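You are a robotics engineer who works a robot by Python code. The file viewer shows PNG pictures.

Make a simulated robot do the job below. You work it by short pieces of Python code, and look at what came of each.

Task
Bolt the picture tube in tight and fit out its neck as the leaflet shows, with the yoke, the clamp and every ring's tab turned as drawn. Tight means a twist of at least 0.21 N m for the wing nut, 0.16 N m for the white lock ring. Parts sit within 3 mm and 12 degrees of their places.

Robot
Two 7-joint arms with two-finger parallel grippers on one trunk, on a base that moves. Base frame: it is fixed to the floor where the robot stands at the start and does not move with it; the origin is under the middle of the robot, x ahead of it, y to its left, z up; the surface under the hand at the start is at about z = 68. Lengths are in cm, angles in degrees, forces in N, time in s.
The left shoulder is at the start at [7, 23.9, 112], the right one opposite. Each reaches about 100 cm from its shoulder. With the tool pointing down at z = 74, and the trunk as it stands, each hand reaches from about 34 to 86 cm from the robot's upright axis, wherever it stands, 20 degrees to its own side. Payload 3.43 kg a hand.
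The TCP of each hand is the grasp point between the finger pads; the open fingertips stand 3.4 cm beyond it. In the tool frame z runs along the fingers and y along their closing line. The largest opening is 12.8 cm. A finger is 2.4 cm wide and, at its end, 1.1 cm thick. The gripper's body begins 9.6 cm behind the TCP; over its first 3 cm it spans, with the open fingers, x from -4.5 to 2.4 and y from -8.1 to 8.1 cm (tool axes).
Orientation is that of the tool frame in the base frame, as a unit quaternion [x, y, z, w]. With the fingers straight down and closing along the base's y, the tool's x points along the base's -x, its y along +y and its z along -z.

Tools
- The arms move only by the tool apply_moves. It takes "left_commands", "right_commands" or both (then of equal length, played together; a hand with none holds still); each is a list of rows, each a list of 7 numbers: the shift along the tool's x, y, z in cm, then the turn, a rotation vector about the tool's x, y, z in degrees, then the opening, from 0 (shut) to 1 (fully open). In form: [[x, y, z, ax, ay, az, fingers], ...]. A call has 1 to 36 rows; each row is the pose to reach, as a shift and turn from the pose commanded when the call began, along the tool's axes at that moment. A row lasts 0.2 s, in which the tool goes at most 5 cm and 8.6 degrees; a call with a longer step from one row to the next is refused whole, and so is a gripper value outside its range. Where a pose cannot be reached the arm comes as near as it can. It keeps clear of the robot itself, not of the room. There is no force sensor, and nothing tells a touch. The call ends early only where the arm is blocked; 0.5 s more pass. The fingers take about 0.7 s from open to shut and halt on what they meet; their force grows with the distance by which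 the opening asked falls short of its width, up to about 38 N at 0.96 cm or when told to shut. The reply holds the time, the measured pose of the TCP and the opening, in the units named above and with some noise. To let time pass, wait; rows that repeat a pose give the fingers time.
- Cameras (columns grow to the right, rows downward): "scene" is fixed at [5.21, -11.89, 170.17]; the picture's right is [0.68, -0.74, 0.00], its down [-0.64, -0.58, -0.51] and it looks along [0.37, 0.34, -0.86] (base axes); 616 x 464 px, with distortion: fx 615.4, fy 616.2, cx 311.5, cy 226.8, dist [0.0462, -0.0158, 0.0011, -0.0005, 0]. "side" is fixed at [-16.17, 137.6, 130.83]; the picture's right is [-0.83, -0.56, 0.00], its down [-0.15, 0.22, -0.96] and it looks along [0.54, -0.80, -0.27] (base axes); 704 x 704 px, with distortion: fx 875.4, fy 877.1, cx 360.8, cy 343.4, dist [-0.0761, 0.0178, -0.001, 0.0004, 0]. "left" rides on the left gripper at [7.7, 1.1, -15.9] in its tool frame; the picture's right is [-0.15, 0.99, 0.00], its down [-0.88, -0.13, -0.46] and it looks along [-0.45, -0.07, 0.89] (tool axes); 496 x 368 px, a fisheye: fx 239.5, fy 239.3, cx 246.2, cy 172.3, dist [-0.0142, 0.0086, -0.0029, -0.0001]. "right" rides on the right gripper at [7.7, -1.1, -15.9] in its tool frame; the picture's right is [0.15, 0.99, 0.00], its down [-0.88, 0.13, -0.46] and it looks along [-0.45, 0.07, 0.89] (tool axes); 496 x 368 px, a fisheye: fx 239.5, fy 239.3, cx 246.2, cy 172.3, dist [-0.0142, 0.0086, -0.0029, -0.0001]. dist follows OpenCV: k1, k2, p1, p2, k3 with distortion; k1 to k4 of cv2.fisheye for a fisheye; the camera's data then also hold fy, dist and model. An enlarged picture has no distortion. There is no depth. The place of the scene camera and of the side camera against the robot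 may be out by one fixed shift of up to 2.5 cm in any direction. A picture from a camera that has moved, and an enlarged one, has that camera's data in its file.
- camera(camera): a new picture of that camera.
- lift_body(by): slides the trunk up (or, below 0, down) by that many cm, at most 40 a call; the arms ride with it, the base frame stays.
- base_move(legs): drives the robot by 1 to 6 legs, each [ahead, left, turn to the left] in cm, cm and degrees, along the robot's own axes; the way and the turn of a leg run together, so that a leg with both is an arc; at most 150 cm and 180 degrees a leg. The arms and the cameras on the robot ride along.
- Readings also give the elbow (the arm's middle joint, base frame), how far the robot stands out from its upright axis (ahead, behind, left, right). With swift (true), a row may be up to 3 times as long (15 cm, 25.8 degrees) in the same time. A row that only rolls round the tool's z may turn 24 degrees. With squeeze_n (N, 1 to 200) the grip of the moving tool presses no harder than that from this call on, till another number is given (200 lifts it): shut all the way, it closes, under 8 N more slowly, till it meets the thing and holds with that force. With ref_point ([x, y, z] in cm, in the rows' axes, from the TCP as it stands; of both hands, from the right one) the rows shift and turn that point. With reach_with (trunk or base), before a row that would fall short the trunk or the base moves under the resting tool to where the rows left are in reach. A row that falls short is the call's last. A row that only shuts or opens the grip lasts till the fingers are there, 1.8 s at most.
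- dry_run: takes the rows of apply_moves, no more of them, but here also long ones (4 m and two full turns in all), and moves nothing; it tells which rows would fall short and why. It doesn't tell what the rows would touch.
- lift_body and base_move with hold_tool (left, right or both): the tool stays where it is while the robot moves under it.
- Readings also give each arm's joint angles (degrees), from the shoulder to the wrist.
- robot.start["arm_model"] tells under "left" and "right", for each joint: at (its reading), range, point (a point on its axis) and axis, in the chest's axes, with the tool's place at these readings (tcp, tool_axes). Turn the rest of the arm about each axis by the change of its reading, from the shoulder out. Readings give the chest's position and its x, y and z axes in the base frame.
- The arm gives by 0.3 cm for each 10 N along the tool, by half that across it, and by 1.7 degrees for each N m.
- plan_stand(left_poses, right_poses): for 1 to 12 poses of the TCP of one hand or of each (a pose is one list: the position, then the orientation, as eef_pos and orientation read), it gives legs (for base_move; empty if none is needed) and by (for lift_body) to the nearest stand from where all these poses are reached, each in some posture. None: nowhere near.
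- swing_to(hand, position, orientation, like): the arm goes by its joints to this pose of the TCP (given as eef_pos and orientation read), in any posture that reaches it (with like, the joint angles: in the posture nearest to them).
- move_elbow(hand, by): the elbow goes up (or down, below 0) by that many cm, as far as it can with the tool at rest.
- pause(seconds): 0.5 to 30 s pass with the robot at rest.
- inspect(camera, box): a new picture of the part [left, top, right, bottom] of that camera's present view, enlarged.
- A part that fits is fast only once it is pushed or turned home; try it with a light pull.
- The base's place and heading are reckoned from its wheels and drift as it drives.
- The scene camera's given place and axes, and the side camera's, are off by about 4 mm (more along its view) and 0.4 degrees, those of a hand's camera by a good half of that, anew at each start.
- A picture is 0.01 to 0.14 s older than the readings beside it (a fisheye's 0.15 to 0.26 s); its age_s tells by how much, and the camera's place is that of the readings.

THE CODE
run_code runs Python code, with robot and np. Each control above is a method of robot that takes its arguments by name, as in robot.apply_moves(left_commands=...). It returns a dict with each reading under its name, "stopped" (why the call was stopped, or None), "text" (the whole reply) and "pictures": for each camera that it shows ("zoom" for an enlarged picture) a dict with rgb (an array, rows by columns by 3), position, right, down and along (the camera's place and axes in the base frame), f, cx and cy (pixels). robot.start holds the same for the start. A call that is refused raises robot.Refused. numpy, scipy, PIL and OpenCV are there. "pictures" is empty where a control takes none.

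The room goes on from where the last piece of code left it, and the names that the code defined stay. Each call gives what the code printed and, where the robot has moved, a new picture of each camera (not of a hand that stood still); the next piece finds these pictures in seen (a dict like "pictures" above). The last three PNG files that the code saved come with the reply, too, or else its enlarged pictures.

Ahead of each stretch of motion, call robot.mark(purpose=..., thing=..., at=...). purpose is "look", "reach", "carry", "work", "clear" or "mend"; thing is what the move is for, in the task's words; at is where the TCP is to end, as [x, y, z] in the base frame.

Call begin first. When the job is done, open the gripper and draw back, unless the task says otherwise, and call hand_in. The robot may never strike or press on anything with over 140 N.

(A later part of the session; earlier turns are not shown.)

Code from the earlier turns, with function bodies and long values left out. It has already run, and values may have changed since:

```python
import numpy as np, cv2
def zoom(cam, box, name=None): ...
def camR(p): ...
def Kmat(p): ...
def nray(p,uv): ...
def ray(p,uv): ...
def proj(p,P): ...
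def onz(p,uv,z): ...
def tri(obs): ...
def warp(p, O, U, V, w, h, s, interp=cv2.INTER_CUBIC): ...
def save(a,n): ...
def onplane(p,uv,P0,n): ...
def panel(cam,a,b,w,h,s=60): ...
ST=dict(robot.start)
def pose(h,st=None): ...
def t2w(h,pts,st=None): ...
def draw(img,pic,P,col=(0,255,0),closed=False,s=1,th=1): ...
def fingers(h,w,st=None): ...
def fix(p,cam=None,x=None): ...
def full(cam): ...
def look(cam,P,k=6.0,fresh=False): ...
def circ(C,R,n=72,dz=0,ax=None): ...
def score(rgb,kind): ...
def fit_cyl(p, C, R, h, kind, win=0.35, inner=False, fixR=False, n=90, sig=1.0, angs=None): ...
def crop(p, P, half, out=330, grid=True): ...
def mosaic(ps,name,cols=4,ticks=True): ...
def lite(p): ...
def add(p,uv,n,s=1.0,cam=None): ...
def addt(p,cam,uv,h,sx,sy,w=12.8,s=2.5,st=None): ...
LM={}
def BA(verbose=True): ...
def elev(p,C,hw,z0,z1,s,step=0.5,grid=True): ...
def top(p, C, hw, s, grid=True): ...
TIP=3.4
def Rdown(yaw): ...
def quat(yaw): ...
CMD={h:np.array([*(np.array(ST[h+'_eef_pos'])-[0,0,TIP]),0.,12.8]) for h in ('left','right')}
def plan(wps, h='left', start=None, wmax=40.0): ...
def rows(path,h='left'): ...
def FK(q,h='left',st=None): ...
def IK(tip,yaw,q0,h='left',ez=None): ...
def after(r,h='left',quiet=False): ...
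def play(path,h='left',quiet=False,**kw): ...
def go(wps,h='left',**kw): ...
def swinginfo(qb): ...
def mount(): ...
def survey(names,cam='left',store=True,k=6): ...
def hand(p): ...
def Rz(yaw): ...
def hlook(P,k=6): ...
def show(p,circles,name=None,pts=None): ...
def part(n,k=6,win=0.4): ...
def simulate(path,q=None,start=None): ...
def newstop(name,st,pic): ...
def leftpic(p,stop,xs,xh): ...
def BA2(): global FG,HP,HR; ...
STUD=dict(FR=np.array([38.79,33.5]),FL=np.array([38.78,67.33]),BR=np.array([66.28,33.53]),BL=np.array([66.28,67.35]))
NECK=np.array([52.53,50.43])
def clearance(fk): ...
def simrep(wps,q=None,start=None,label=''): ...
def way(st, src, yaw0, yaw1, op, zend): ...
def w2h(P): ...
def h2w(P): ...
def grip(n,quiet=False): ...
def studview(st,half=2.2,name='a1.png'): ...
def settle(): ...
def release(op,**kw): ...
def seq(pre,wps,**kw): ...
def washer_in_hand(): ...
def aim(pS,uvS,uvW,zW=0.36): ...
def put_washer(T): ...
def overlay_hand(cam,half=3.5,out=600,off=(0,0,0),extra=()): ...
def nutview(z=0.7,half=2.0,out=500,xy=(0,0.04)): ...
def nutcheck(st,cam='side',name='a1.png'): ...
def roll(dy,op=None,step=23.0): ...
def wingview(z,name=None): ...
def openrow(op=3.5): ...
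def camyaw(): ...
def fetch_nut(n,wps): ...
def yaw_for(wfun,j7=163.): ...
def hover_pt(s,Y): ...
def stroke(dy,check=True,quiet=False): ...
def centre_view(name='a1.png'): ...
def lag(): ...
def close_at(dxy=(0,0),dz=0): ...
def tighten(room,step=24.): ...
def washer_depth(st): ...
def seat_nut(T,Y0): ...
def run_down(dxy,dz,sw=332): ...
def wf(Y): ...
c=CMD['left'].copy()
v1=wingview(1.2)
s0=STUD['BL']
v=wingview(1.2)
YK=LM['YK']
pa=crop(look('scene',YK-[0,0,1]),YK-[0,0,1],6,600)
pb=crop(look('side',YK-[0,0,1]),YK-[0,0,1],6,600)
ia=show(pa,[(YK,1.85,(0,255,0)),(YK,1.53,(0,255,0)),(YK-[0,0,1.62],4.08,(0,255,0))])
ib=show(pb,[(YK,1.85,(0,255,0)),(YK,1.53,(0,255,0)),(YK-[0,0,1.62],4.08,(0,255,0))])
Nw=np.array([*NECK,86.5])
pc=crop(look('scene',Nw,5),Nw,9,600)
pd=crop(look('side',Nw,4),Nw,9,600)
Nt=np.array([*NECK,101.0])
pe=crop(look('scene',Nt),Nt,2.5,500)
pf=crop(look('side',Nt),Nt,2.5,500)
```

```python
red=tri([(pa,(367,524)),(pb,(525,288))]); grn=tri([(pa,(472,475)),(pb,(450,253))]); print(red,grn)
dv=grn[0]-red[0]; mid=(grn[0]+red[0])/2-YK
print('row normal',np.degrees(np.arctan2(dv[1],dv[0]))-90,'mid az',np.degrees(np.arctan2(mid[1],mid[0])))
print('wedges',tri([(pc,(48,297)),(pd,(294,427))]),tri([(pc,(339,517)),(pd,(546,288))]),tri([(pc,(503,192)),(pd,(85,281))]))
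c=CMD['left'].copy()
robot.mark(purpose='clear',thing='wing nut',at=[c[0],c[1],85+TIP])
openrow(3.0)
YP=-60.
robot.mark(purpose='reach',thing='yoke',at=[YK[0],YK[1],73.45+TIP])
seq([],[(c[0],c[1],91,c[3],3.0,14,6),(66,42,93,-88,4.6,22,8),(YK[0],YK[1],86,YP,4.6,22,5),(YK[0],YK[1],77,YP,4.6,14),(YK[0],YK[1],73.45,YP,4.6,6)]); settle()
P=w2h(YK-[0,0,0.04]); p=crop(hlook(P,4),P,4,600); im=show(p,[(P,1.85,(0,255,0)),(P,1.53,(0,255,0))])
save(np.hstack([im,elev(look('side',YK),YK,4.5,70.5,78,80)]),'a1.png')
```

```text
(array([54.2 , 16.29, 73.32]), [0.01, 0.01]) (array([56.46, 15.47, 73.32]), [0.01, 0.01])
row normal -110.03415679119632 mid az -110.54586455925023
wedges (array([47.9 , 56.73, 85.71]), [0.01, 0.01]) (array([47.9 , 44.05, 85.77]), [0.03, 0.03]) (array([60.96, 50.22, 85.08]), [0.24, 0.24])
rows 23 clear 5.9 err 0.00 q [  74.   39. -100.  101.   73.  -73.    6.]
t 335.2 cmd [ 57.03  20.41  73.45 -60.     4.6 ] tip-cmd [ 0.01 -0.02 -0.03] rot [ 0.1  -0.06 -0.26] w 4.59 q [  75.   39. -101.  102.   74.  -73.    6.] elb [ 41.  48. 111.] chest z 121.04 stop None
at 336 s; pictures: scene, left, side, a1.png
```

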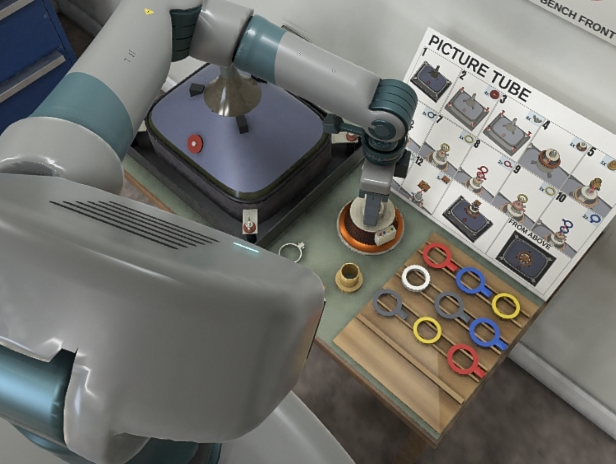

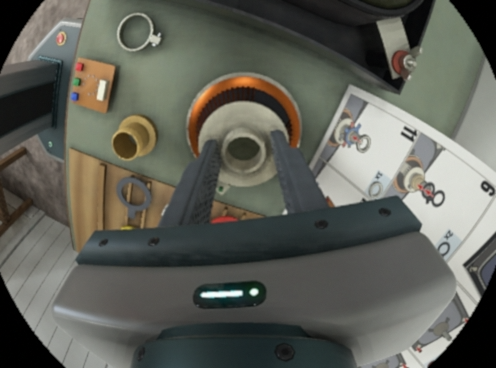

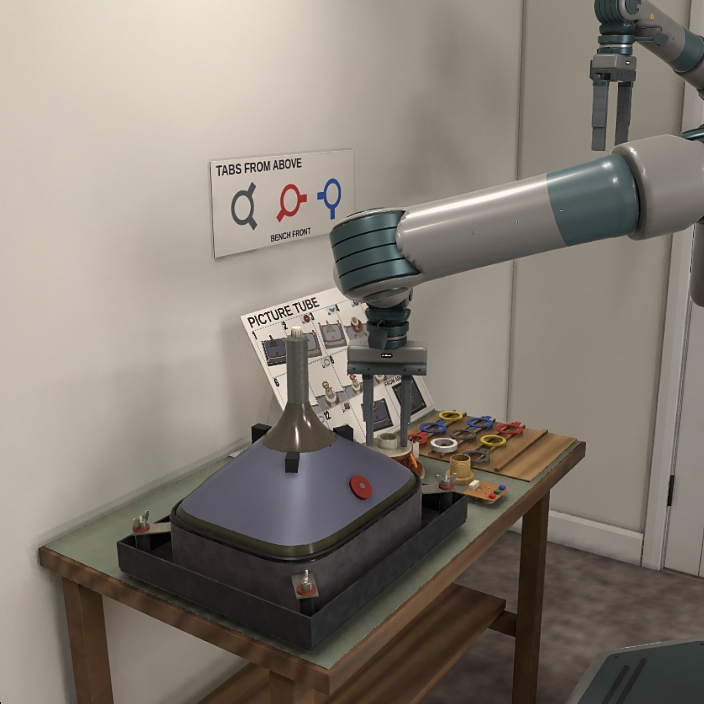

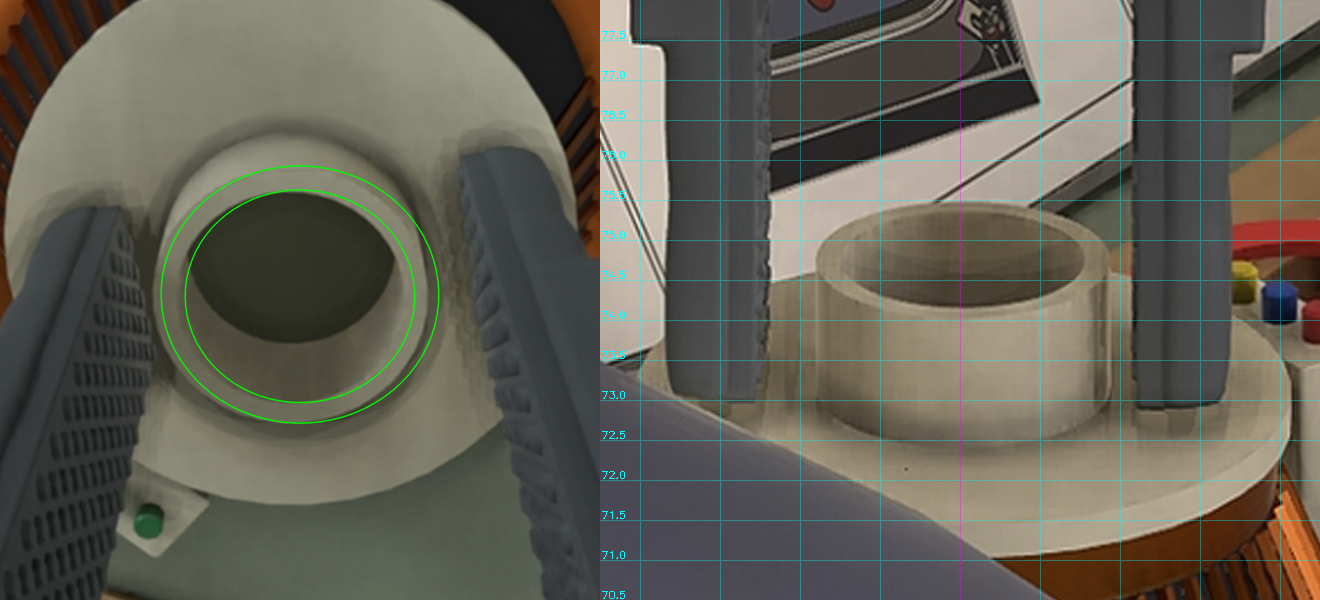

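```python
c=CMD['left'].copy(); c[:2]+=(Rz(YP)@[0,-0.12,0])[:2]; c[4]=0; play([c],squeeze_n=35)
YN=YP-69.8
robot.mark(purpose='carry',thing='yoke',at=[*NECK,91.3+TIP])
seq([],[(c[0],c[1],86,YP-8,0,14,8),(54,39,109.5,YN+15,0,20,6),(NECK[0],NECK[1],108.5,YN,0,14,1),(NECK[0],NECK[1],106.9,YN,0,6)]); settle()
P=np.array([0,0.04,1.37]); p=crop(hlook(P,4),P,4,500); im=show(p,[(P,1.85,(0,255,0)),(P,1.53,(0,255,0))]); 
Nt=np.array([*NECK,104.0])
save(im,'a1.png')
save(np.hstack([elev(look('side',Nt,4),Nt,7.5,98,110,50),elev(look('scene',Nt,3),Nt,7.5,98,110,50)]),'a2.png')
```

```text
t 336.3 cmd [ 56.93  20.35  73.45 -60.     0.  ] tip-cmd [ 0.15  0.07 -0.02] rot [ 0.31  0.08 -0.1 ] w 3.54 q [  75.   39. -101.  102.   74.  -73.    6.] elb [ 41.  48. 111.] chest z 121.04 stop None
rows 18 clear 6.3 err 0.00 q [ 104.   72.  -88.  101.   97. -104. -100.]
t 341.1 cmd [  52.53   50.43  106.9  -129.8     0.  ] tip-cmd [ 0.05 -0.13  0.  ] rot [ 0.01  0.26 -0.15] w 3.54 q [ 102.   72.  -86.  102.   97. -105. -100.] elb [ 23.  64. 125.] chest z 121.53 stop None
at 342 s; pictures: scene, left, side, a1.png, a2.png
```

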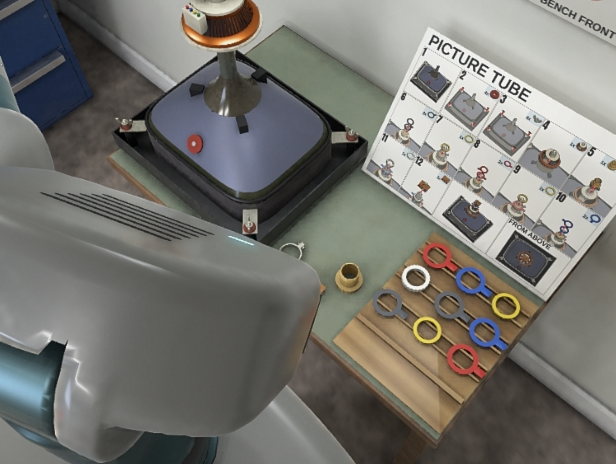

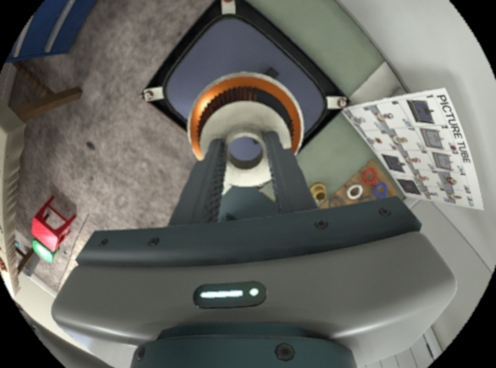

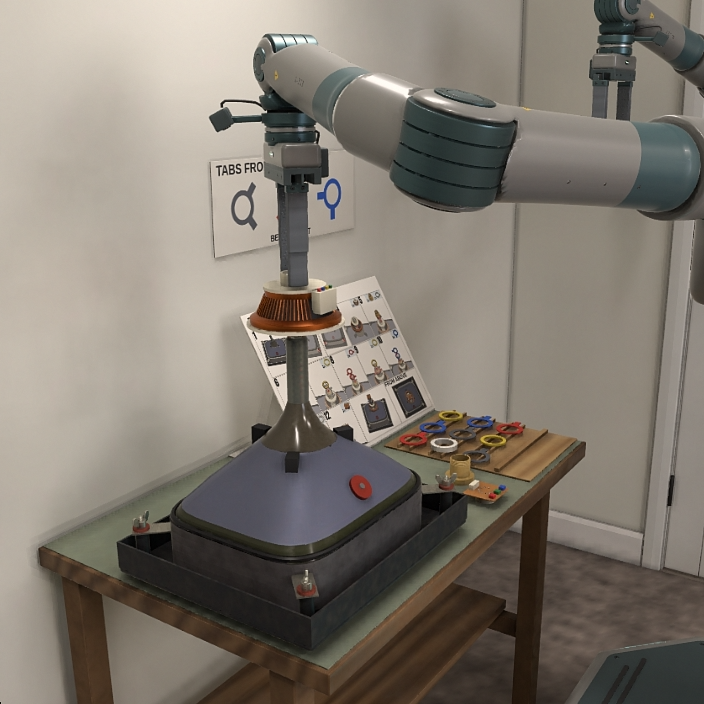

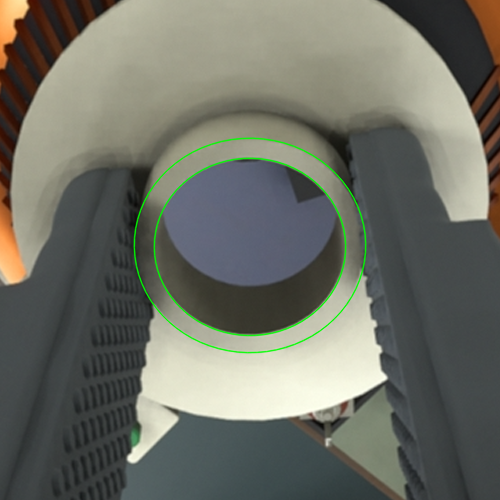

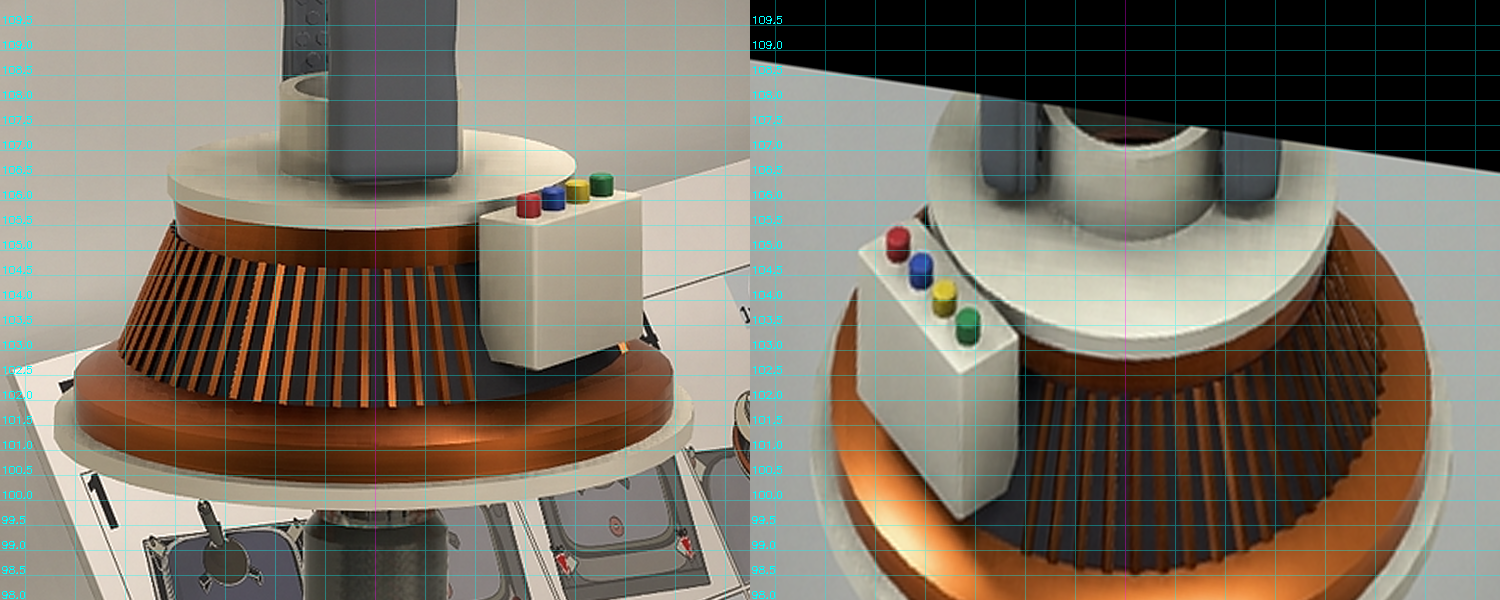

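```python
NC=NECK+[-0.15,0.04]
go([(NC[0],NC[1],105,YN,0,6,1),(NC[0],NC[1],99,YN,0,4),(NC[0],NC[1],93,YN,0,7),(NC[0],NC[1],91.7,YN,0,3)]); settle()
def neckview(z0,z1,hw,s,k=6,cams=('side','scene'),name='a2.png',step=0.5):
    Nt=np.array([*NECK,(z0+z1)/2]); im=np.hstack([elev(look(cm,Nt,k),Nt,hw,z0,z1,s,step) for cm in cams]); save(im,name); return im
im=neckview(83,95,8.5,60,4,('side',))
P=np.array([0,0.04,1.37]); p=crop(hlook(P,4),P,4,500); show(p,[(P,1.85,(0,255,0)),(P,1.53,(0,255,0))],'a1.png');
```

```text
t 345.4 cmd [  52.38   50.47   91.7  -129.8     0.  ] tip-cmd [0.09 0.01 0.05] rot [ 0.1   0.05 -0.15] w 3.54 q [  91.   75.  -95.  105.   89.  -86. -100.] elb [ 21.  64. 121.] chest z 121.01 stop None
at 346 s; pictures: scene, left, side, a2.png, a1.png
```

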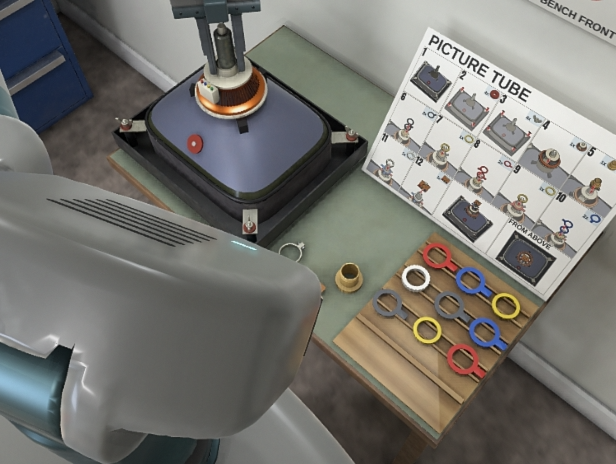

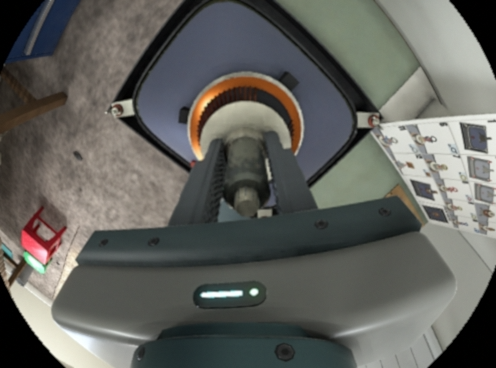

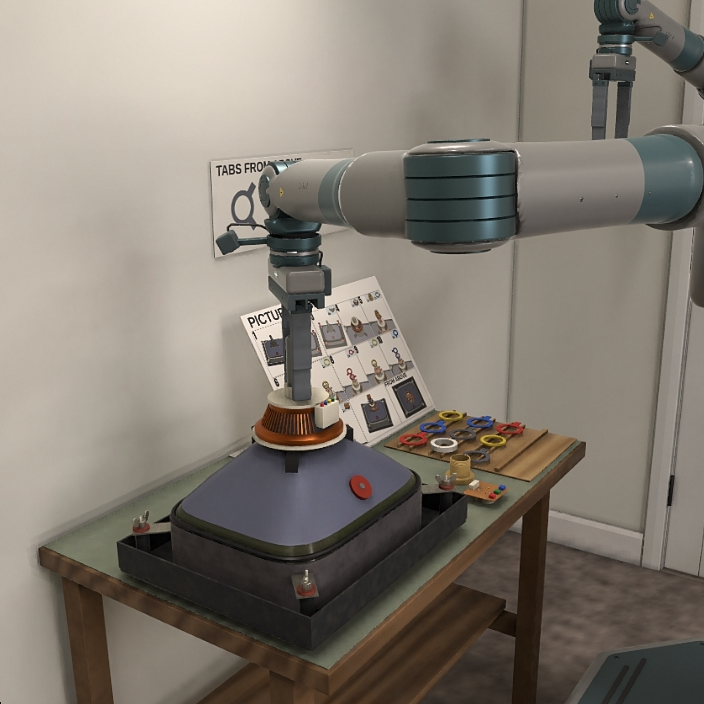

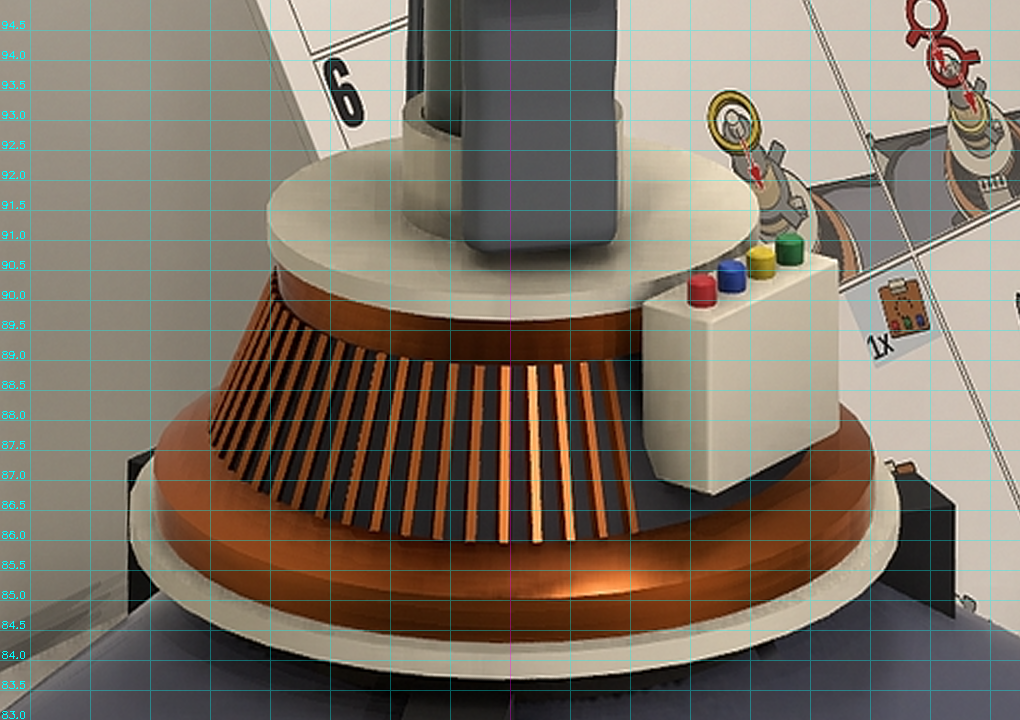

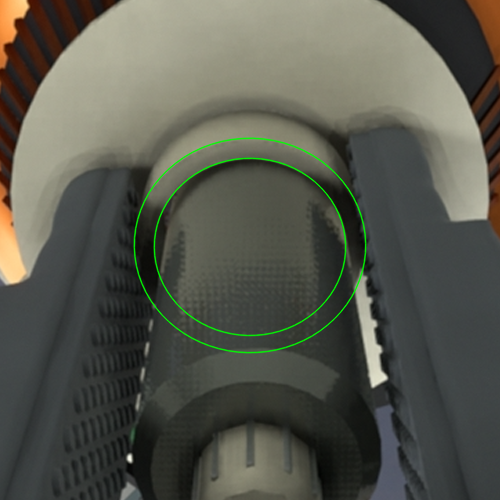

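```python
robot.mark(purpose='work',thing='yoke',at=[*NECK,91.1+TIP])
go([(NC[0],NC[1],90.75,YN,0,1.5)]); settle()
im=neckview(83,95,8.5,60,4,('side',))
```

```text
t 347.1 cmd [  52.38   50.47   90.75 -129.8     0.  ] tip-cmd [ 0.1  -0.12  0.52] rot [-0.15  0.06 -0.15] w 3.54 q [  90.   75.  -95.  105.   89.  -86. -100.] elb [ 21.  65. 121.] chest z 121.16 stop None
at 348 s; pictures: scene, left, side, a2.png
```

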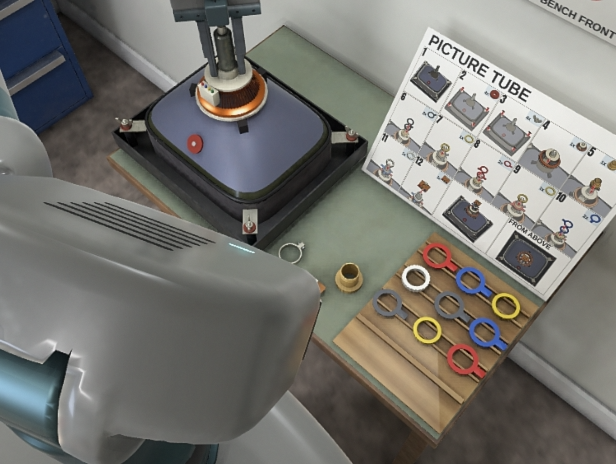

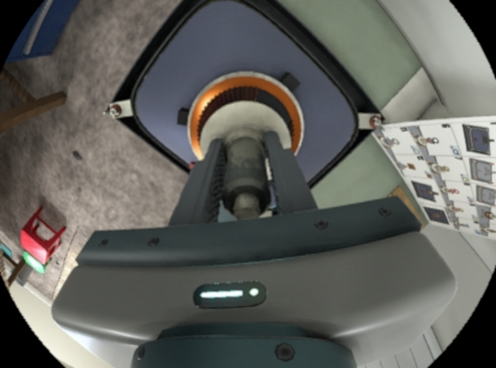

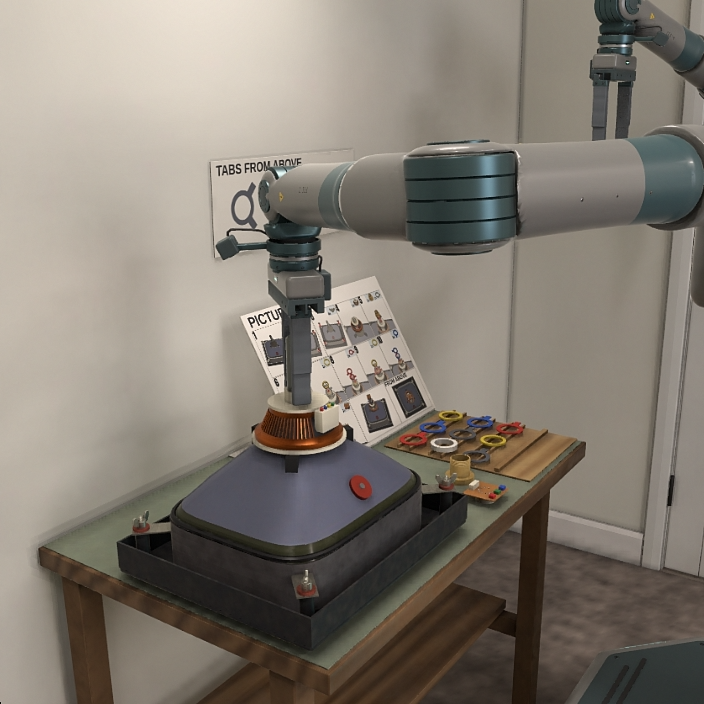

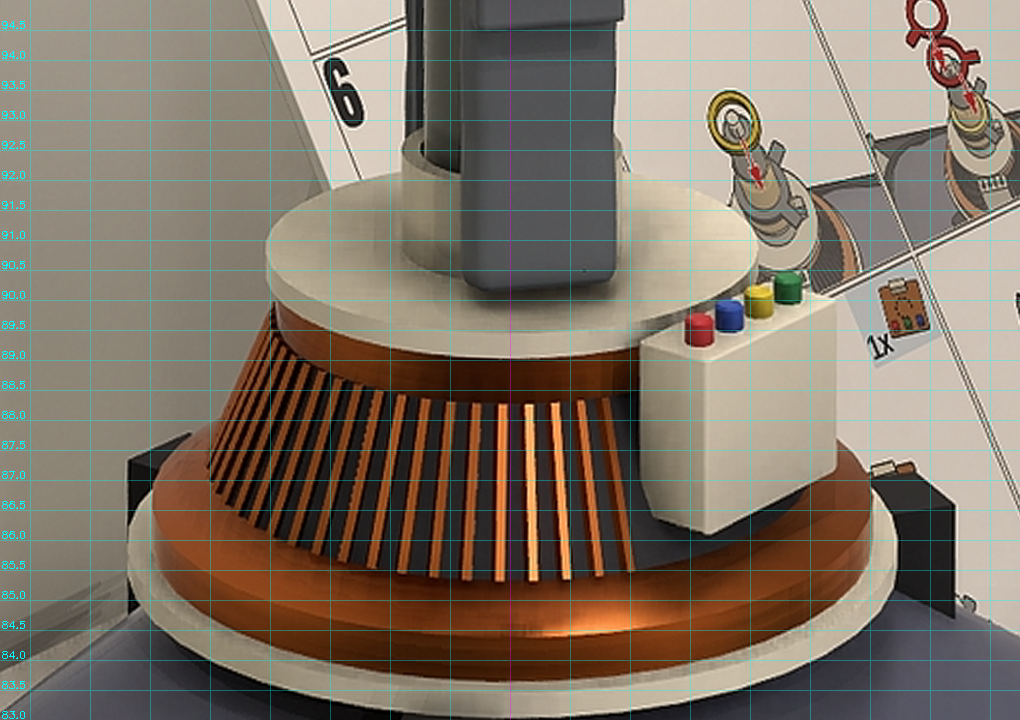

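```python
robot.mark(purpose='clear',thing='yoke',at=[*NC,103+TIP])
c=CMD['left'].copy(); c[2]=91.1; c[4]=4.5; play([c])
CL=LM['CL']; YC=-97.5; Gp=CL[:2]+0.54*np.array([np.cos(np.radians(-7.5)),np.sin(np.radians(-7.5))])
robot.mark(purpose='reach',thing='clamp',at=[*Gp,68.27+TIP])
seq([],[(NC[0],NC[1],105,YN,4.5,16,3),(47,36,101,YC-8,6.2,22,6),(Gp[0],Gp[1],84,YC,6.2,22,4),(Gp[0],Gp[1],72,YC,6.2,16),(Gp[0],Gp[1],68.27,YC,6.2,6)]); settle()
P=w2h(CL); p=hlook(P,4.5); im=top(p,P,4,75); save(im,'a1.png'); print(P)
im=neckview(83,102,7,40,4,('side','scene'))
```

```text
t 348.2 cmd [  52.38   50.47   91.1  -129.8     4.5 ] tip-cmd [ 0.06 -0.17 -0.04] rot [-0.15  0.06 -0.04] w 4.51 q [  90.   75.  -95.  105.   89.  -86. -100.] elb [ 21.  64. 121.] chest z 121.14 stop None
rows 21 clear 6.0 err 0.00 q [  67.   53. -107.  121.   58.  -69.  -22.]
t 353.6 cmd [ 42.7   27.17  68.27 -97.5    6.2 ] tip-cmd [ 0.19 -0.11  0.12] rot [-0.16  0.01 -0.2 ] w 6.16 q [  68.   53. -108.  121.   58.  -68.  -21.] elb [ 33.  56. 110.] chest z 121.33 stop None
[-0.   -0.54  0.49]
at 354 s; pictures: scene, left, side, a1.png, a2.png
```

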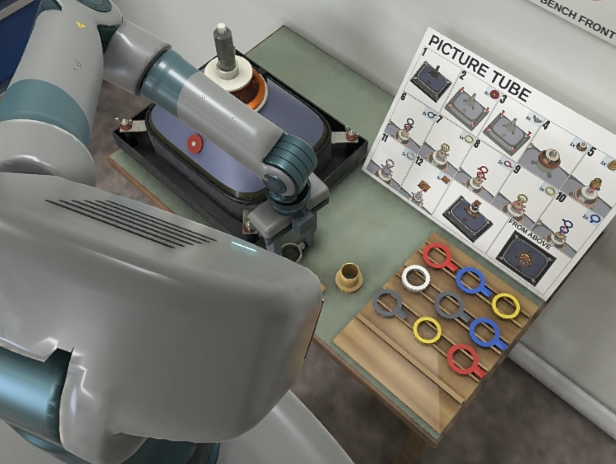

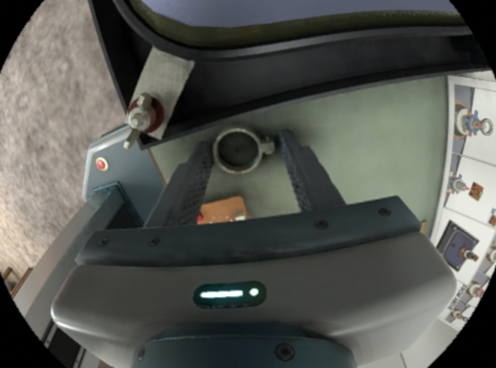

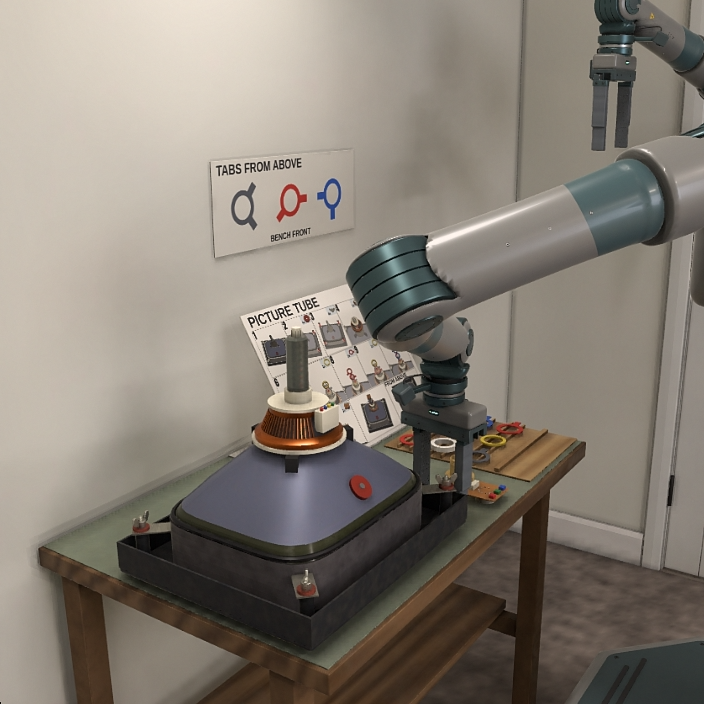

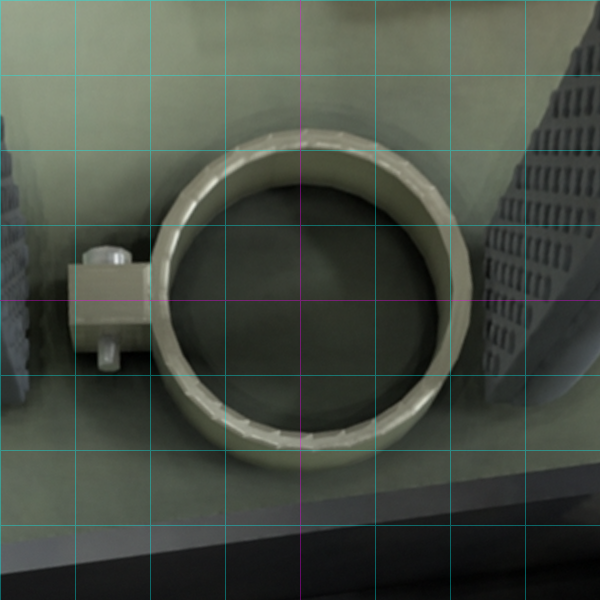

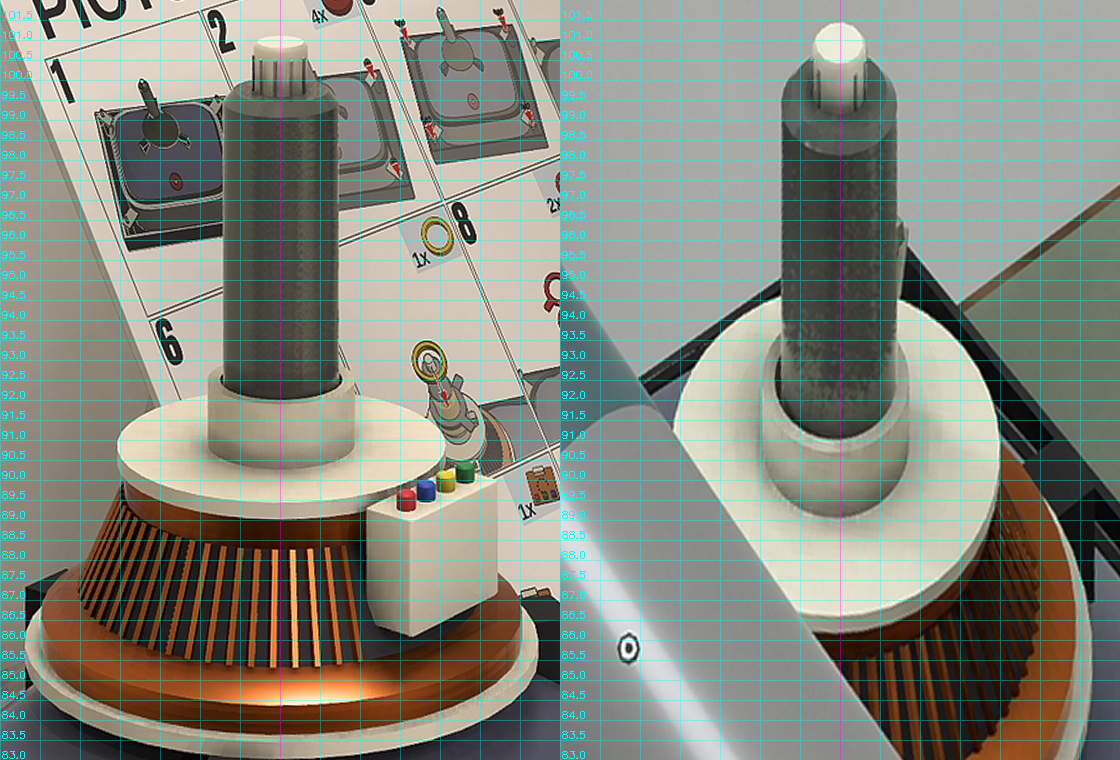

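```python
c=CMD['left'].copy(); c[:2]+=(Rz(YC)@[0.05,-0.17,0])[:2]; c[2]-=0.06; c[4]=0; play([c],squeeze_n=18)
P=np.array([0,-0.5,0.45]); v1=top(hlook(P,4.5),P,4,75)
YN=-180.; hc=np.array([0.08,-0.5,0]); T=NECK+[-0.12,0.03]-(Rz(YN)@hc)[:2]
robot.mark(purpose='carry',thing='clamp',at=[*T,91+TIP])
seq([],[(c[0],c[1],84,YC-6,0,14,5),(49,41,104,YN+10,0,22,4),(T[0],T[1],103.5,YN,0,14,1.2),(T[0],T[1],98,YN,0,7),(T[0],T[1],93.2,YN,0,7)]); settle()
v2=top(hlook(P,4.5),P,4,75); mosaic([v1,v2],'a1.png',ticks=False)
im=neckview(90,96,4,100,6,('side','scene'))
```

```text
t 355.0 cmd [ 42.53  27.14  68.21 -97.5    0.  ] tip-cmd [ 0.27 -0.1   0.13] rot [-0.16  0.01 -0.2 ] w 5.26 q [  67.   53. -108.  121.   58.  -68.  -21.] elb [ 33.  56. 109.] chest z 121.34 stop None
rows 25 clear 7.2 err 0.00 q [  94.   74.  -97.  104.   90.  -87. -150.]
t 360.6 cmd [  52.49   49.96   93.2  -180.      0.  ] tip-cmd [ 0.21  0.04 -0.1 ] rot [-0.11 -0.    0.11] w 5.26 q [  93.   74.  -95.  105.   90.  -87. -149.] elb [ 22.  64. 122.] chest z 121.46 stop None
at 361 s; pictures: scene, left, side, a1.png, a2.png
```

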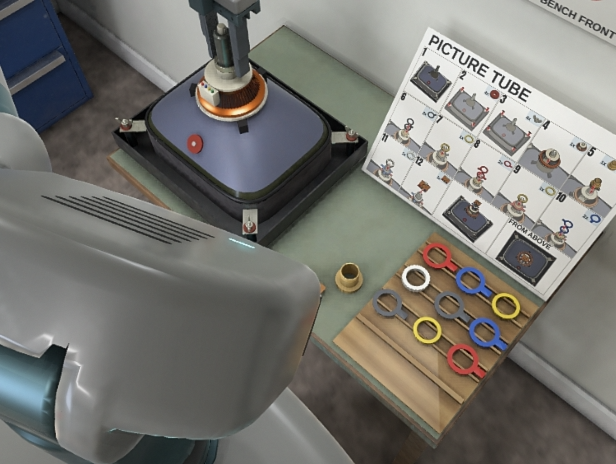

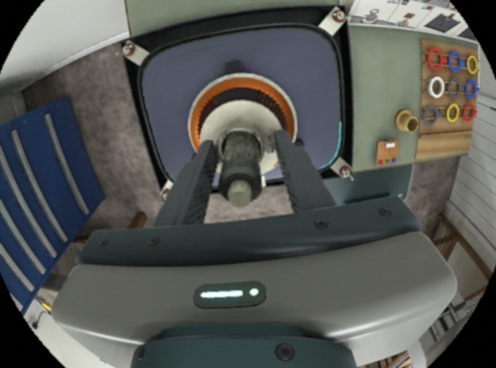

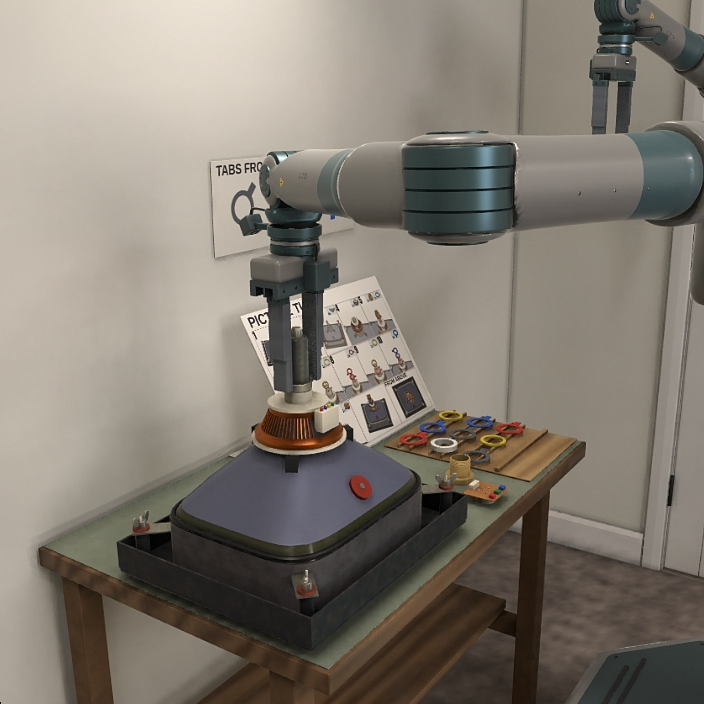

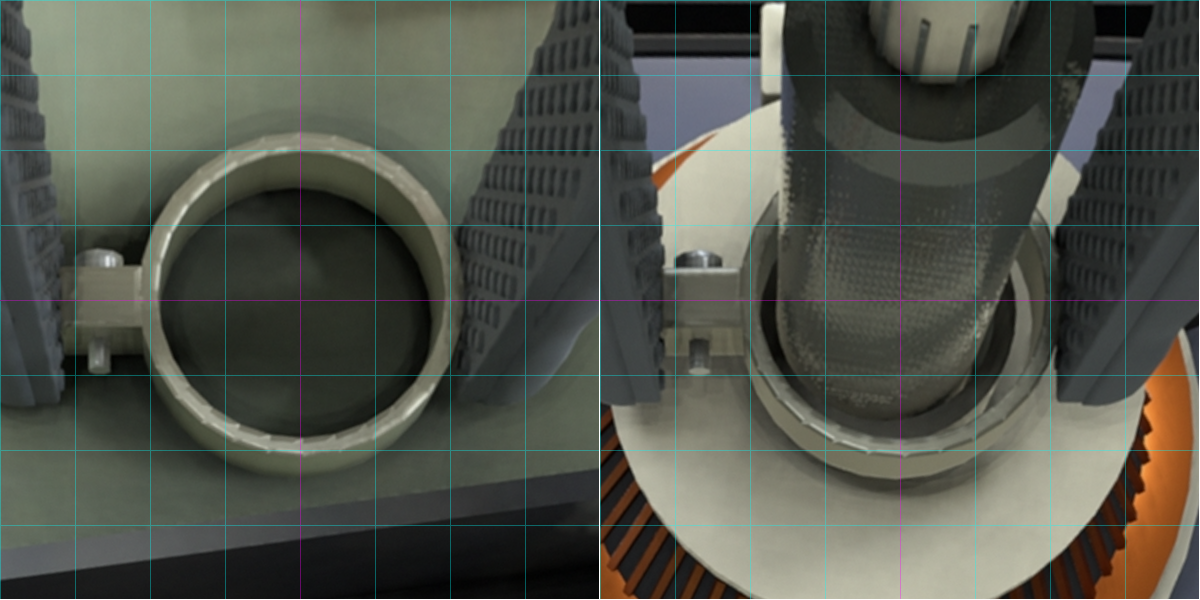

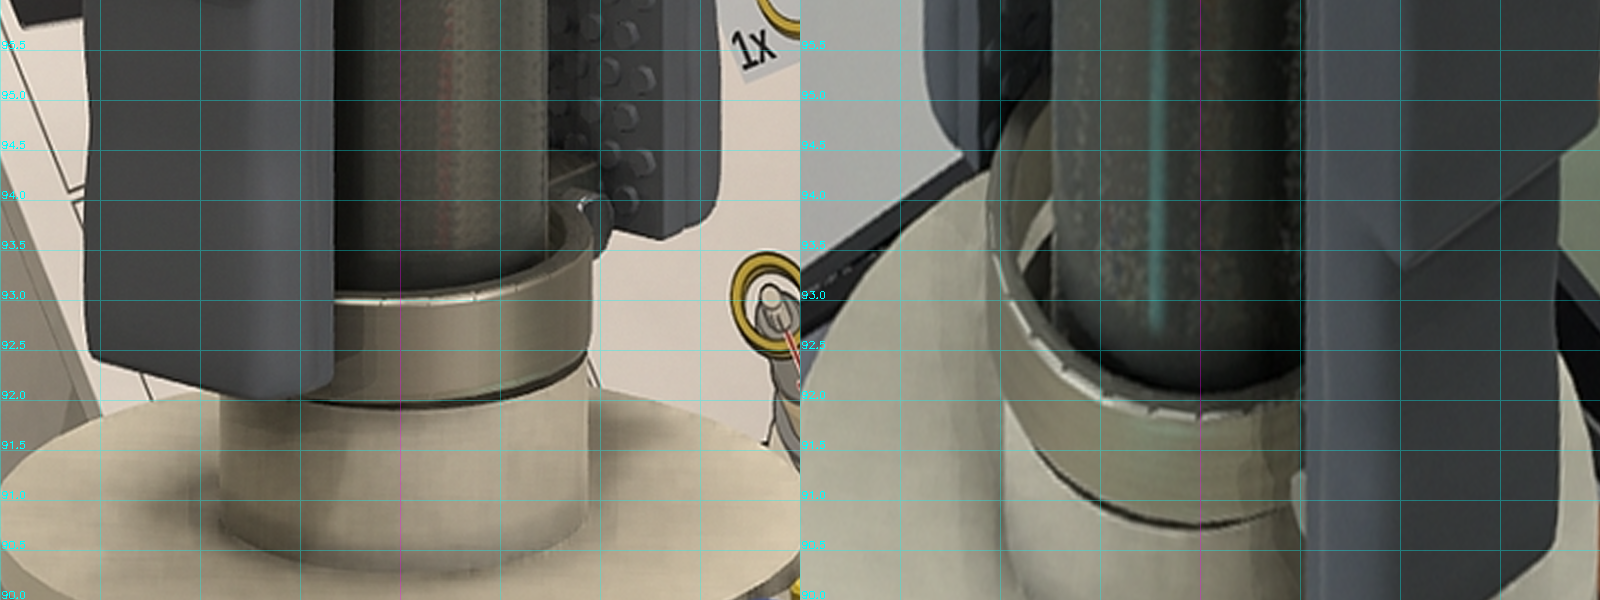

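```python
T=T+[-0.2,-0.12]
go([(T[0],T[1],93.12,YN,0,1.0),(T[0],T[1],92.5,YN,0,1.5),(T[0],T[1],91.15,YN,0,2.5)]); settle()
v2=top(hlook(P,4.5),P,4,75); mosaic([v2],'a1.png',ticks=False)
im=neckview(89,95,4,100,6,('side','scene'))
```

```text
t 362.7 cmd [  52.29   49.84   91.15 -180.      0.  ] tip-cmd [0.13 0.07 0.22] rot [-0.23 -0.    0.11] w 5.26 q [  91.   74.  -96.  105.   89.  -85. -149.] elb [ 22.  64. 121.] chest z 121.47 stop None
at 363 s; pictures: scene, left, side, a1.png, a2.png
```

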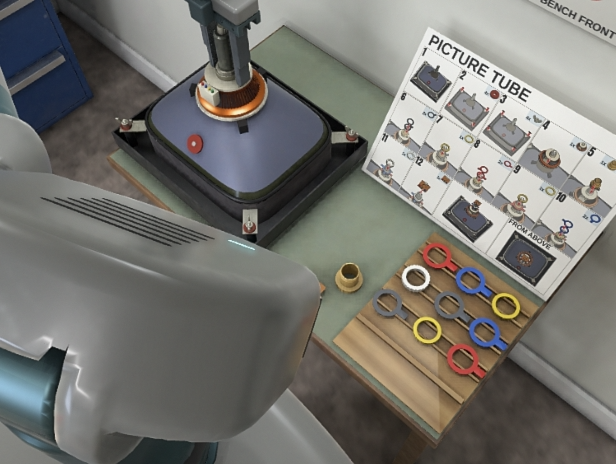

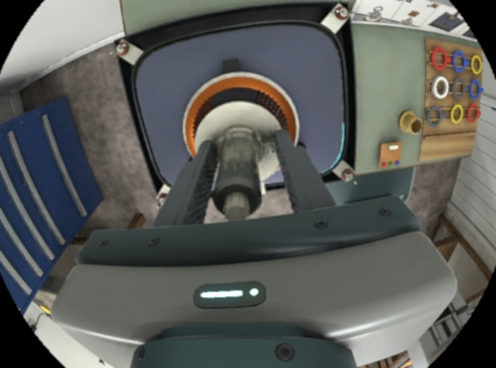

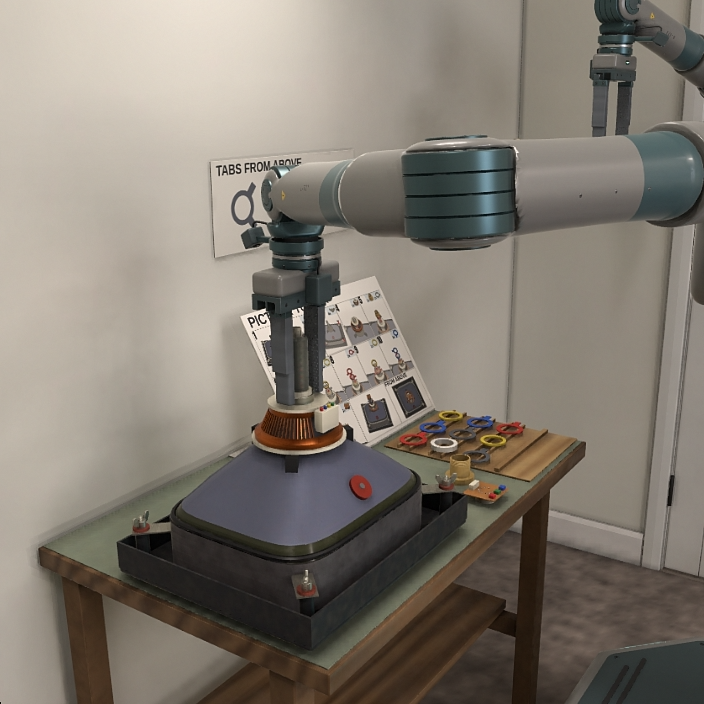

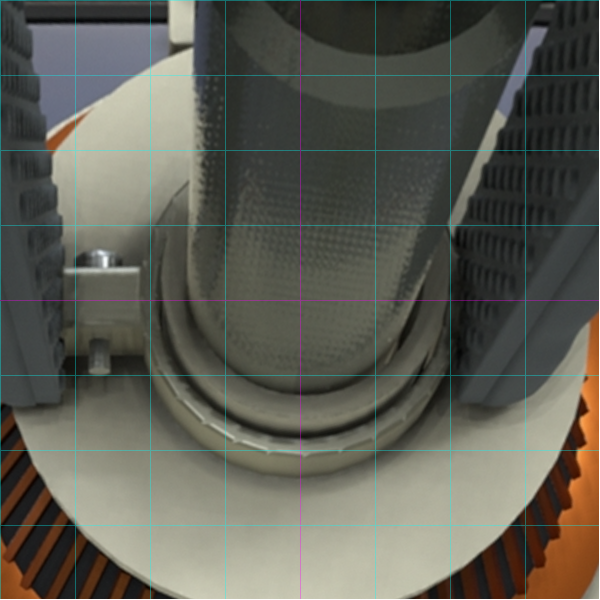

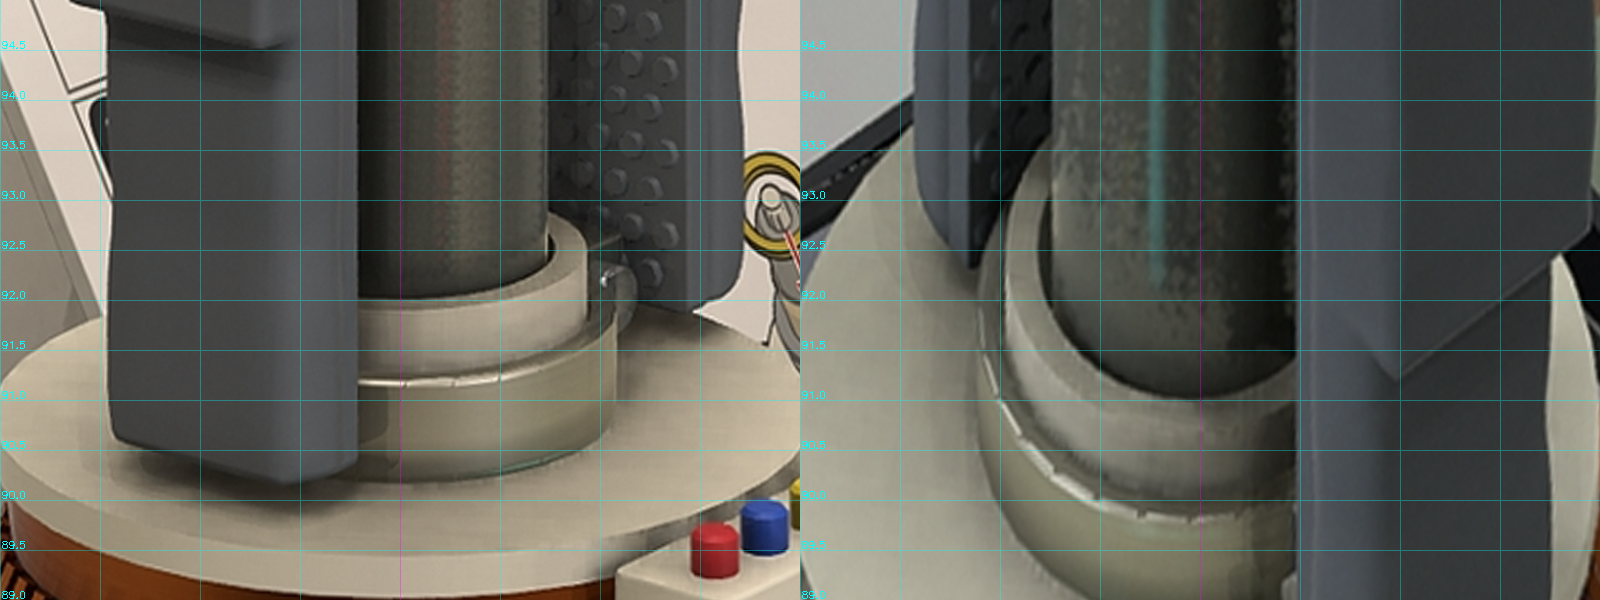

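```python
robot.mark(purpose='clear',thing='clamp',at=[*T,103+TIP])
c=CMD['left'].copy(); c[2]=91.35; c[4]=6.2; play([c])
SL=LM['S'].copy(); SL[:2]+=[-0.04,-0.04]; YS=-115.
robot.mark(purpose='reach',thing='sleeve',at=[SL[0],SL[1],69.25+TIP])
seq([],[(T[0],T[1],105,YN+3,6.2,16,3),(49,36,101,YN+28,4.4,22,6),(SL[0],SL[1],84,YS,4.4,22,4),(SL[0],SL[1],74,YS,4.4,16),(SL[0],SL[1],69.25,YS,4.4,6)]); settle()
P=w2h(SL); p=hlook(P,5); im=top(p,P,3,80); print(P)
save(np.hstack([im,elev(look('side',SL-[0,0,2]),SL,4,67,73,80)]),'a1.png')
im=neckview(89,95,4,100,6,('side',))
```

```text
t 363.9 cmd [  52.29   49.84   91.35 -180.      6.2 ] tip-cmd [0.08 0.12 0.  ] rot [-0.23  0.11  0.11] w 6.17 q [  91.   74.  -96.  105.   89.  -85. -149.] elb [ 22.  64. 121.] chest z 121.45 stop None
rows 22 clear 6.3 err 0.00 q [  69.   37. -106.  116.   61.  -73.  -29.]
t 368.8 cmd [  45.47   15.94   69.25 -115.      4.4 ] tip-cmd [ 0.03 -0.08  0.12] rot [ 0.12 -0.19 -0.07] w 4.48 q [  70.   37. -108.  117.   61.  -72.  -28.] elb [ 41.  47. 108.] chest z 121.19 stop None
[0.   0.   2.73]
at 369 s; pictures: scene, left, side, a1.png, a2.png
```

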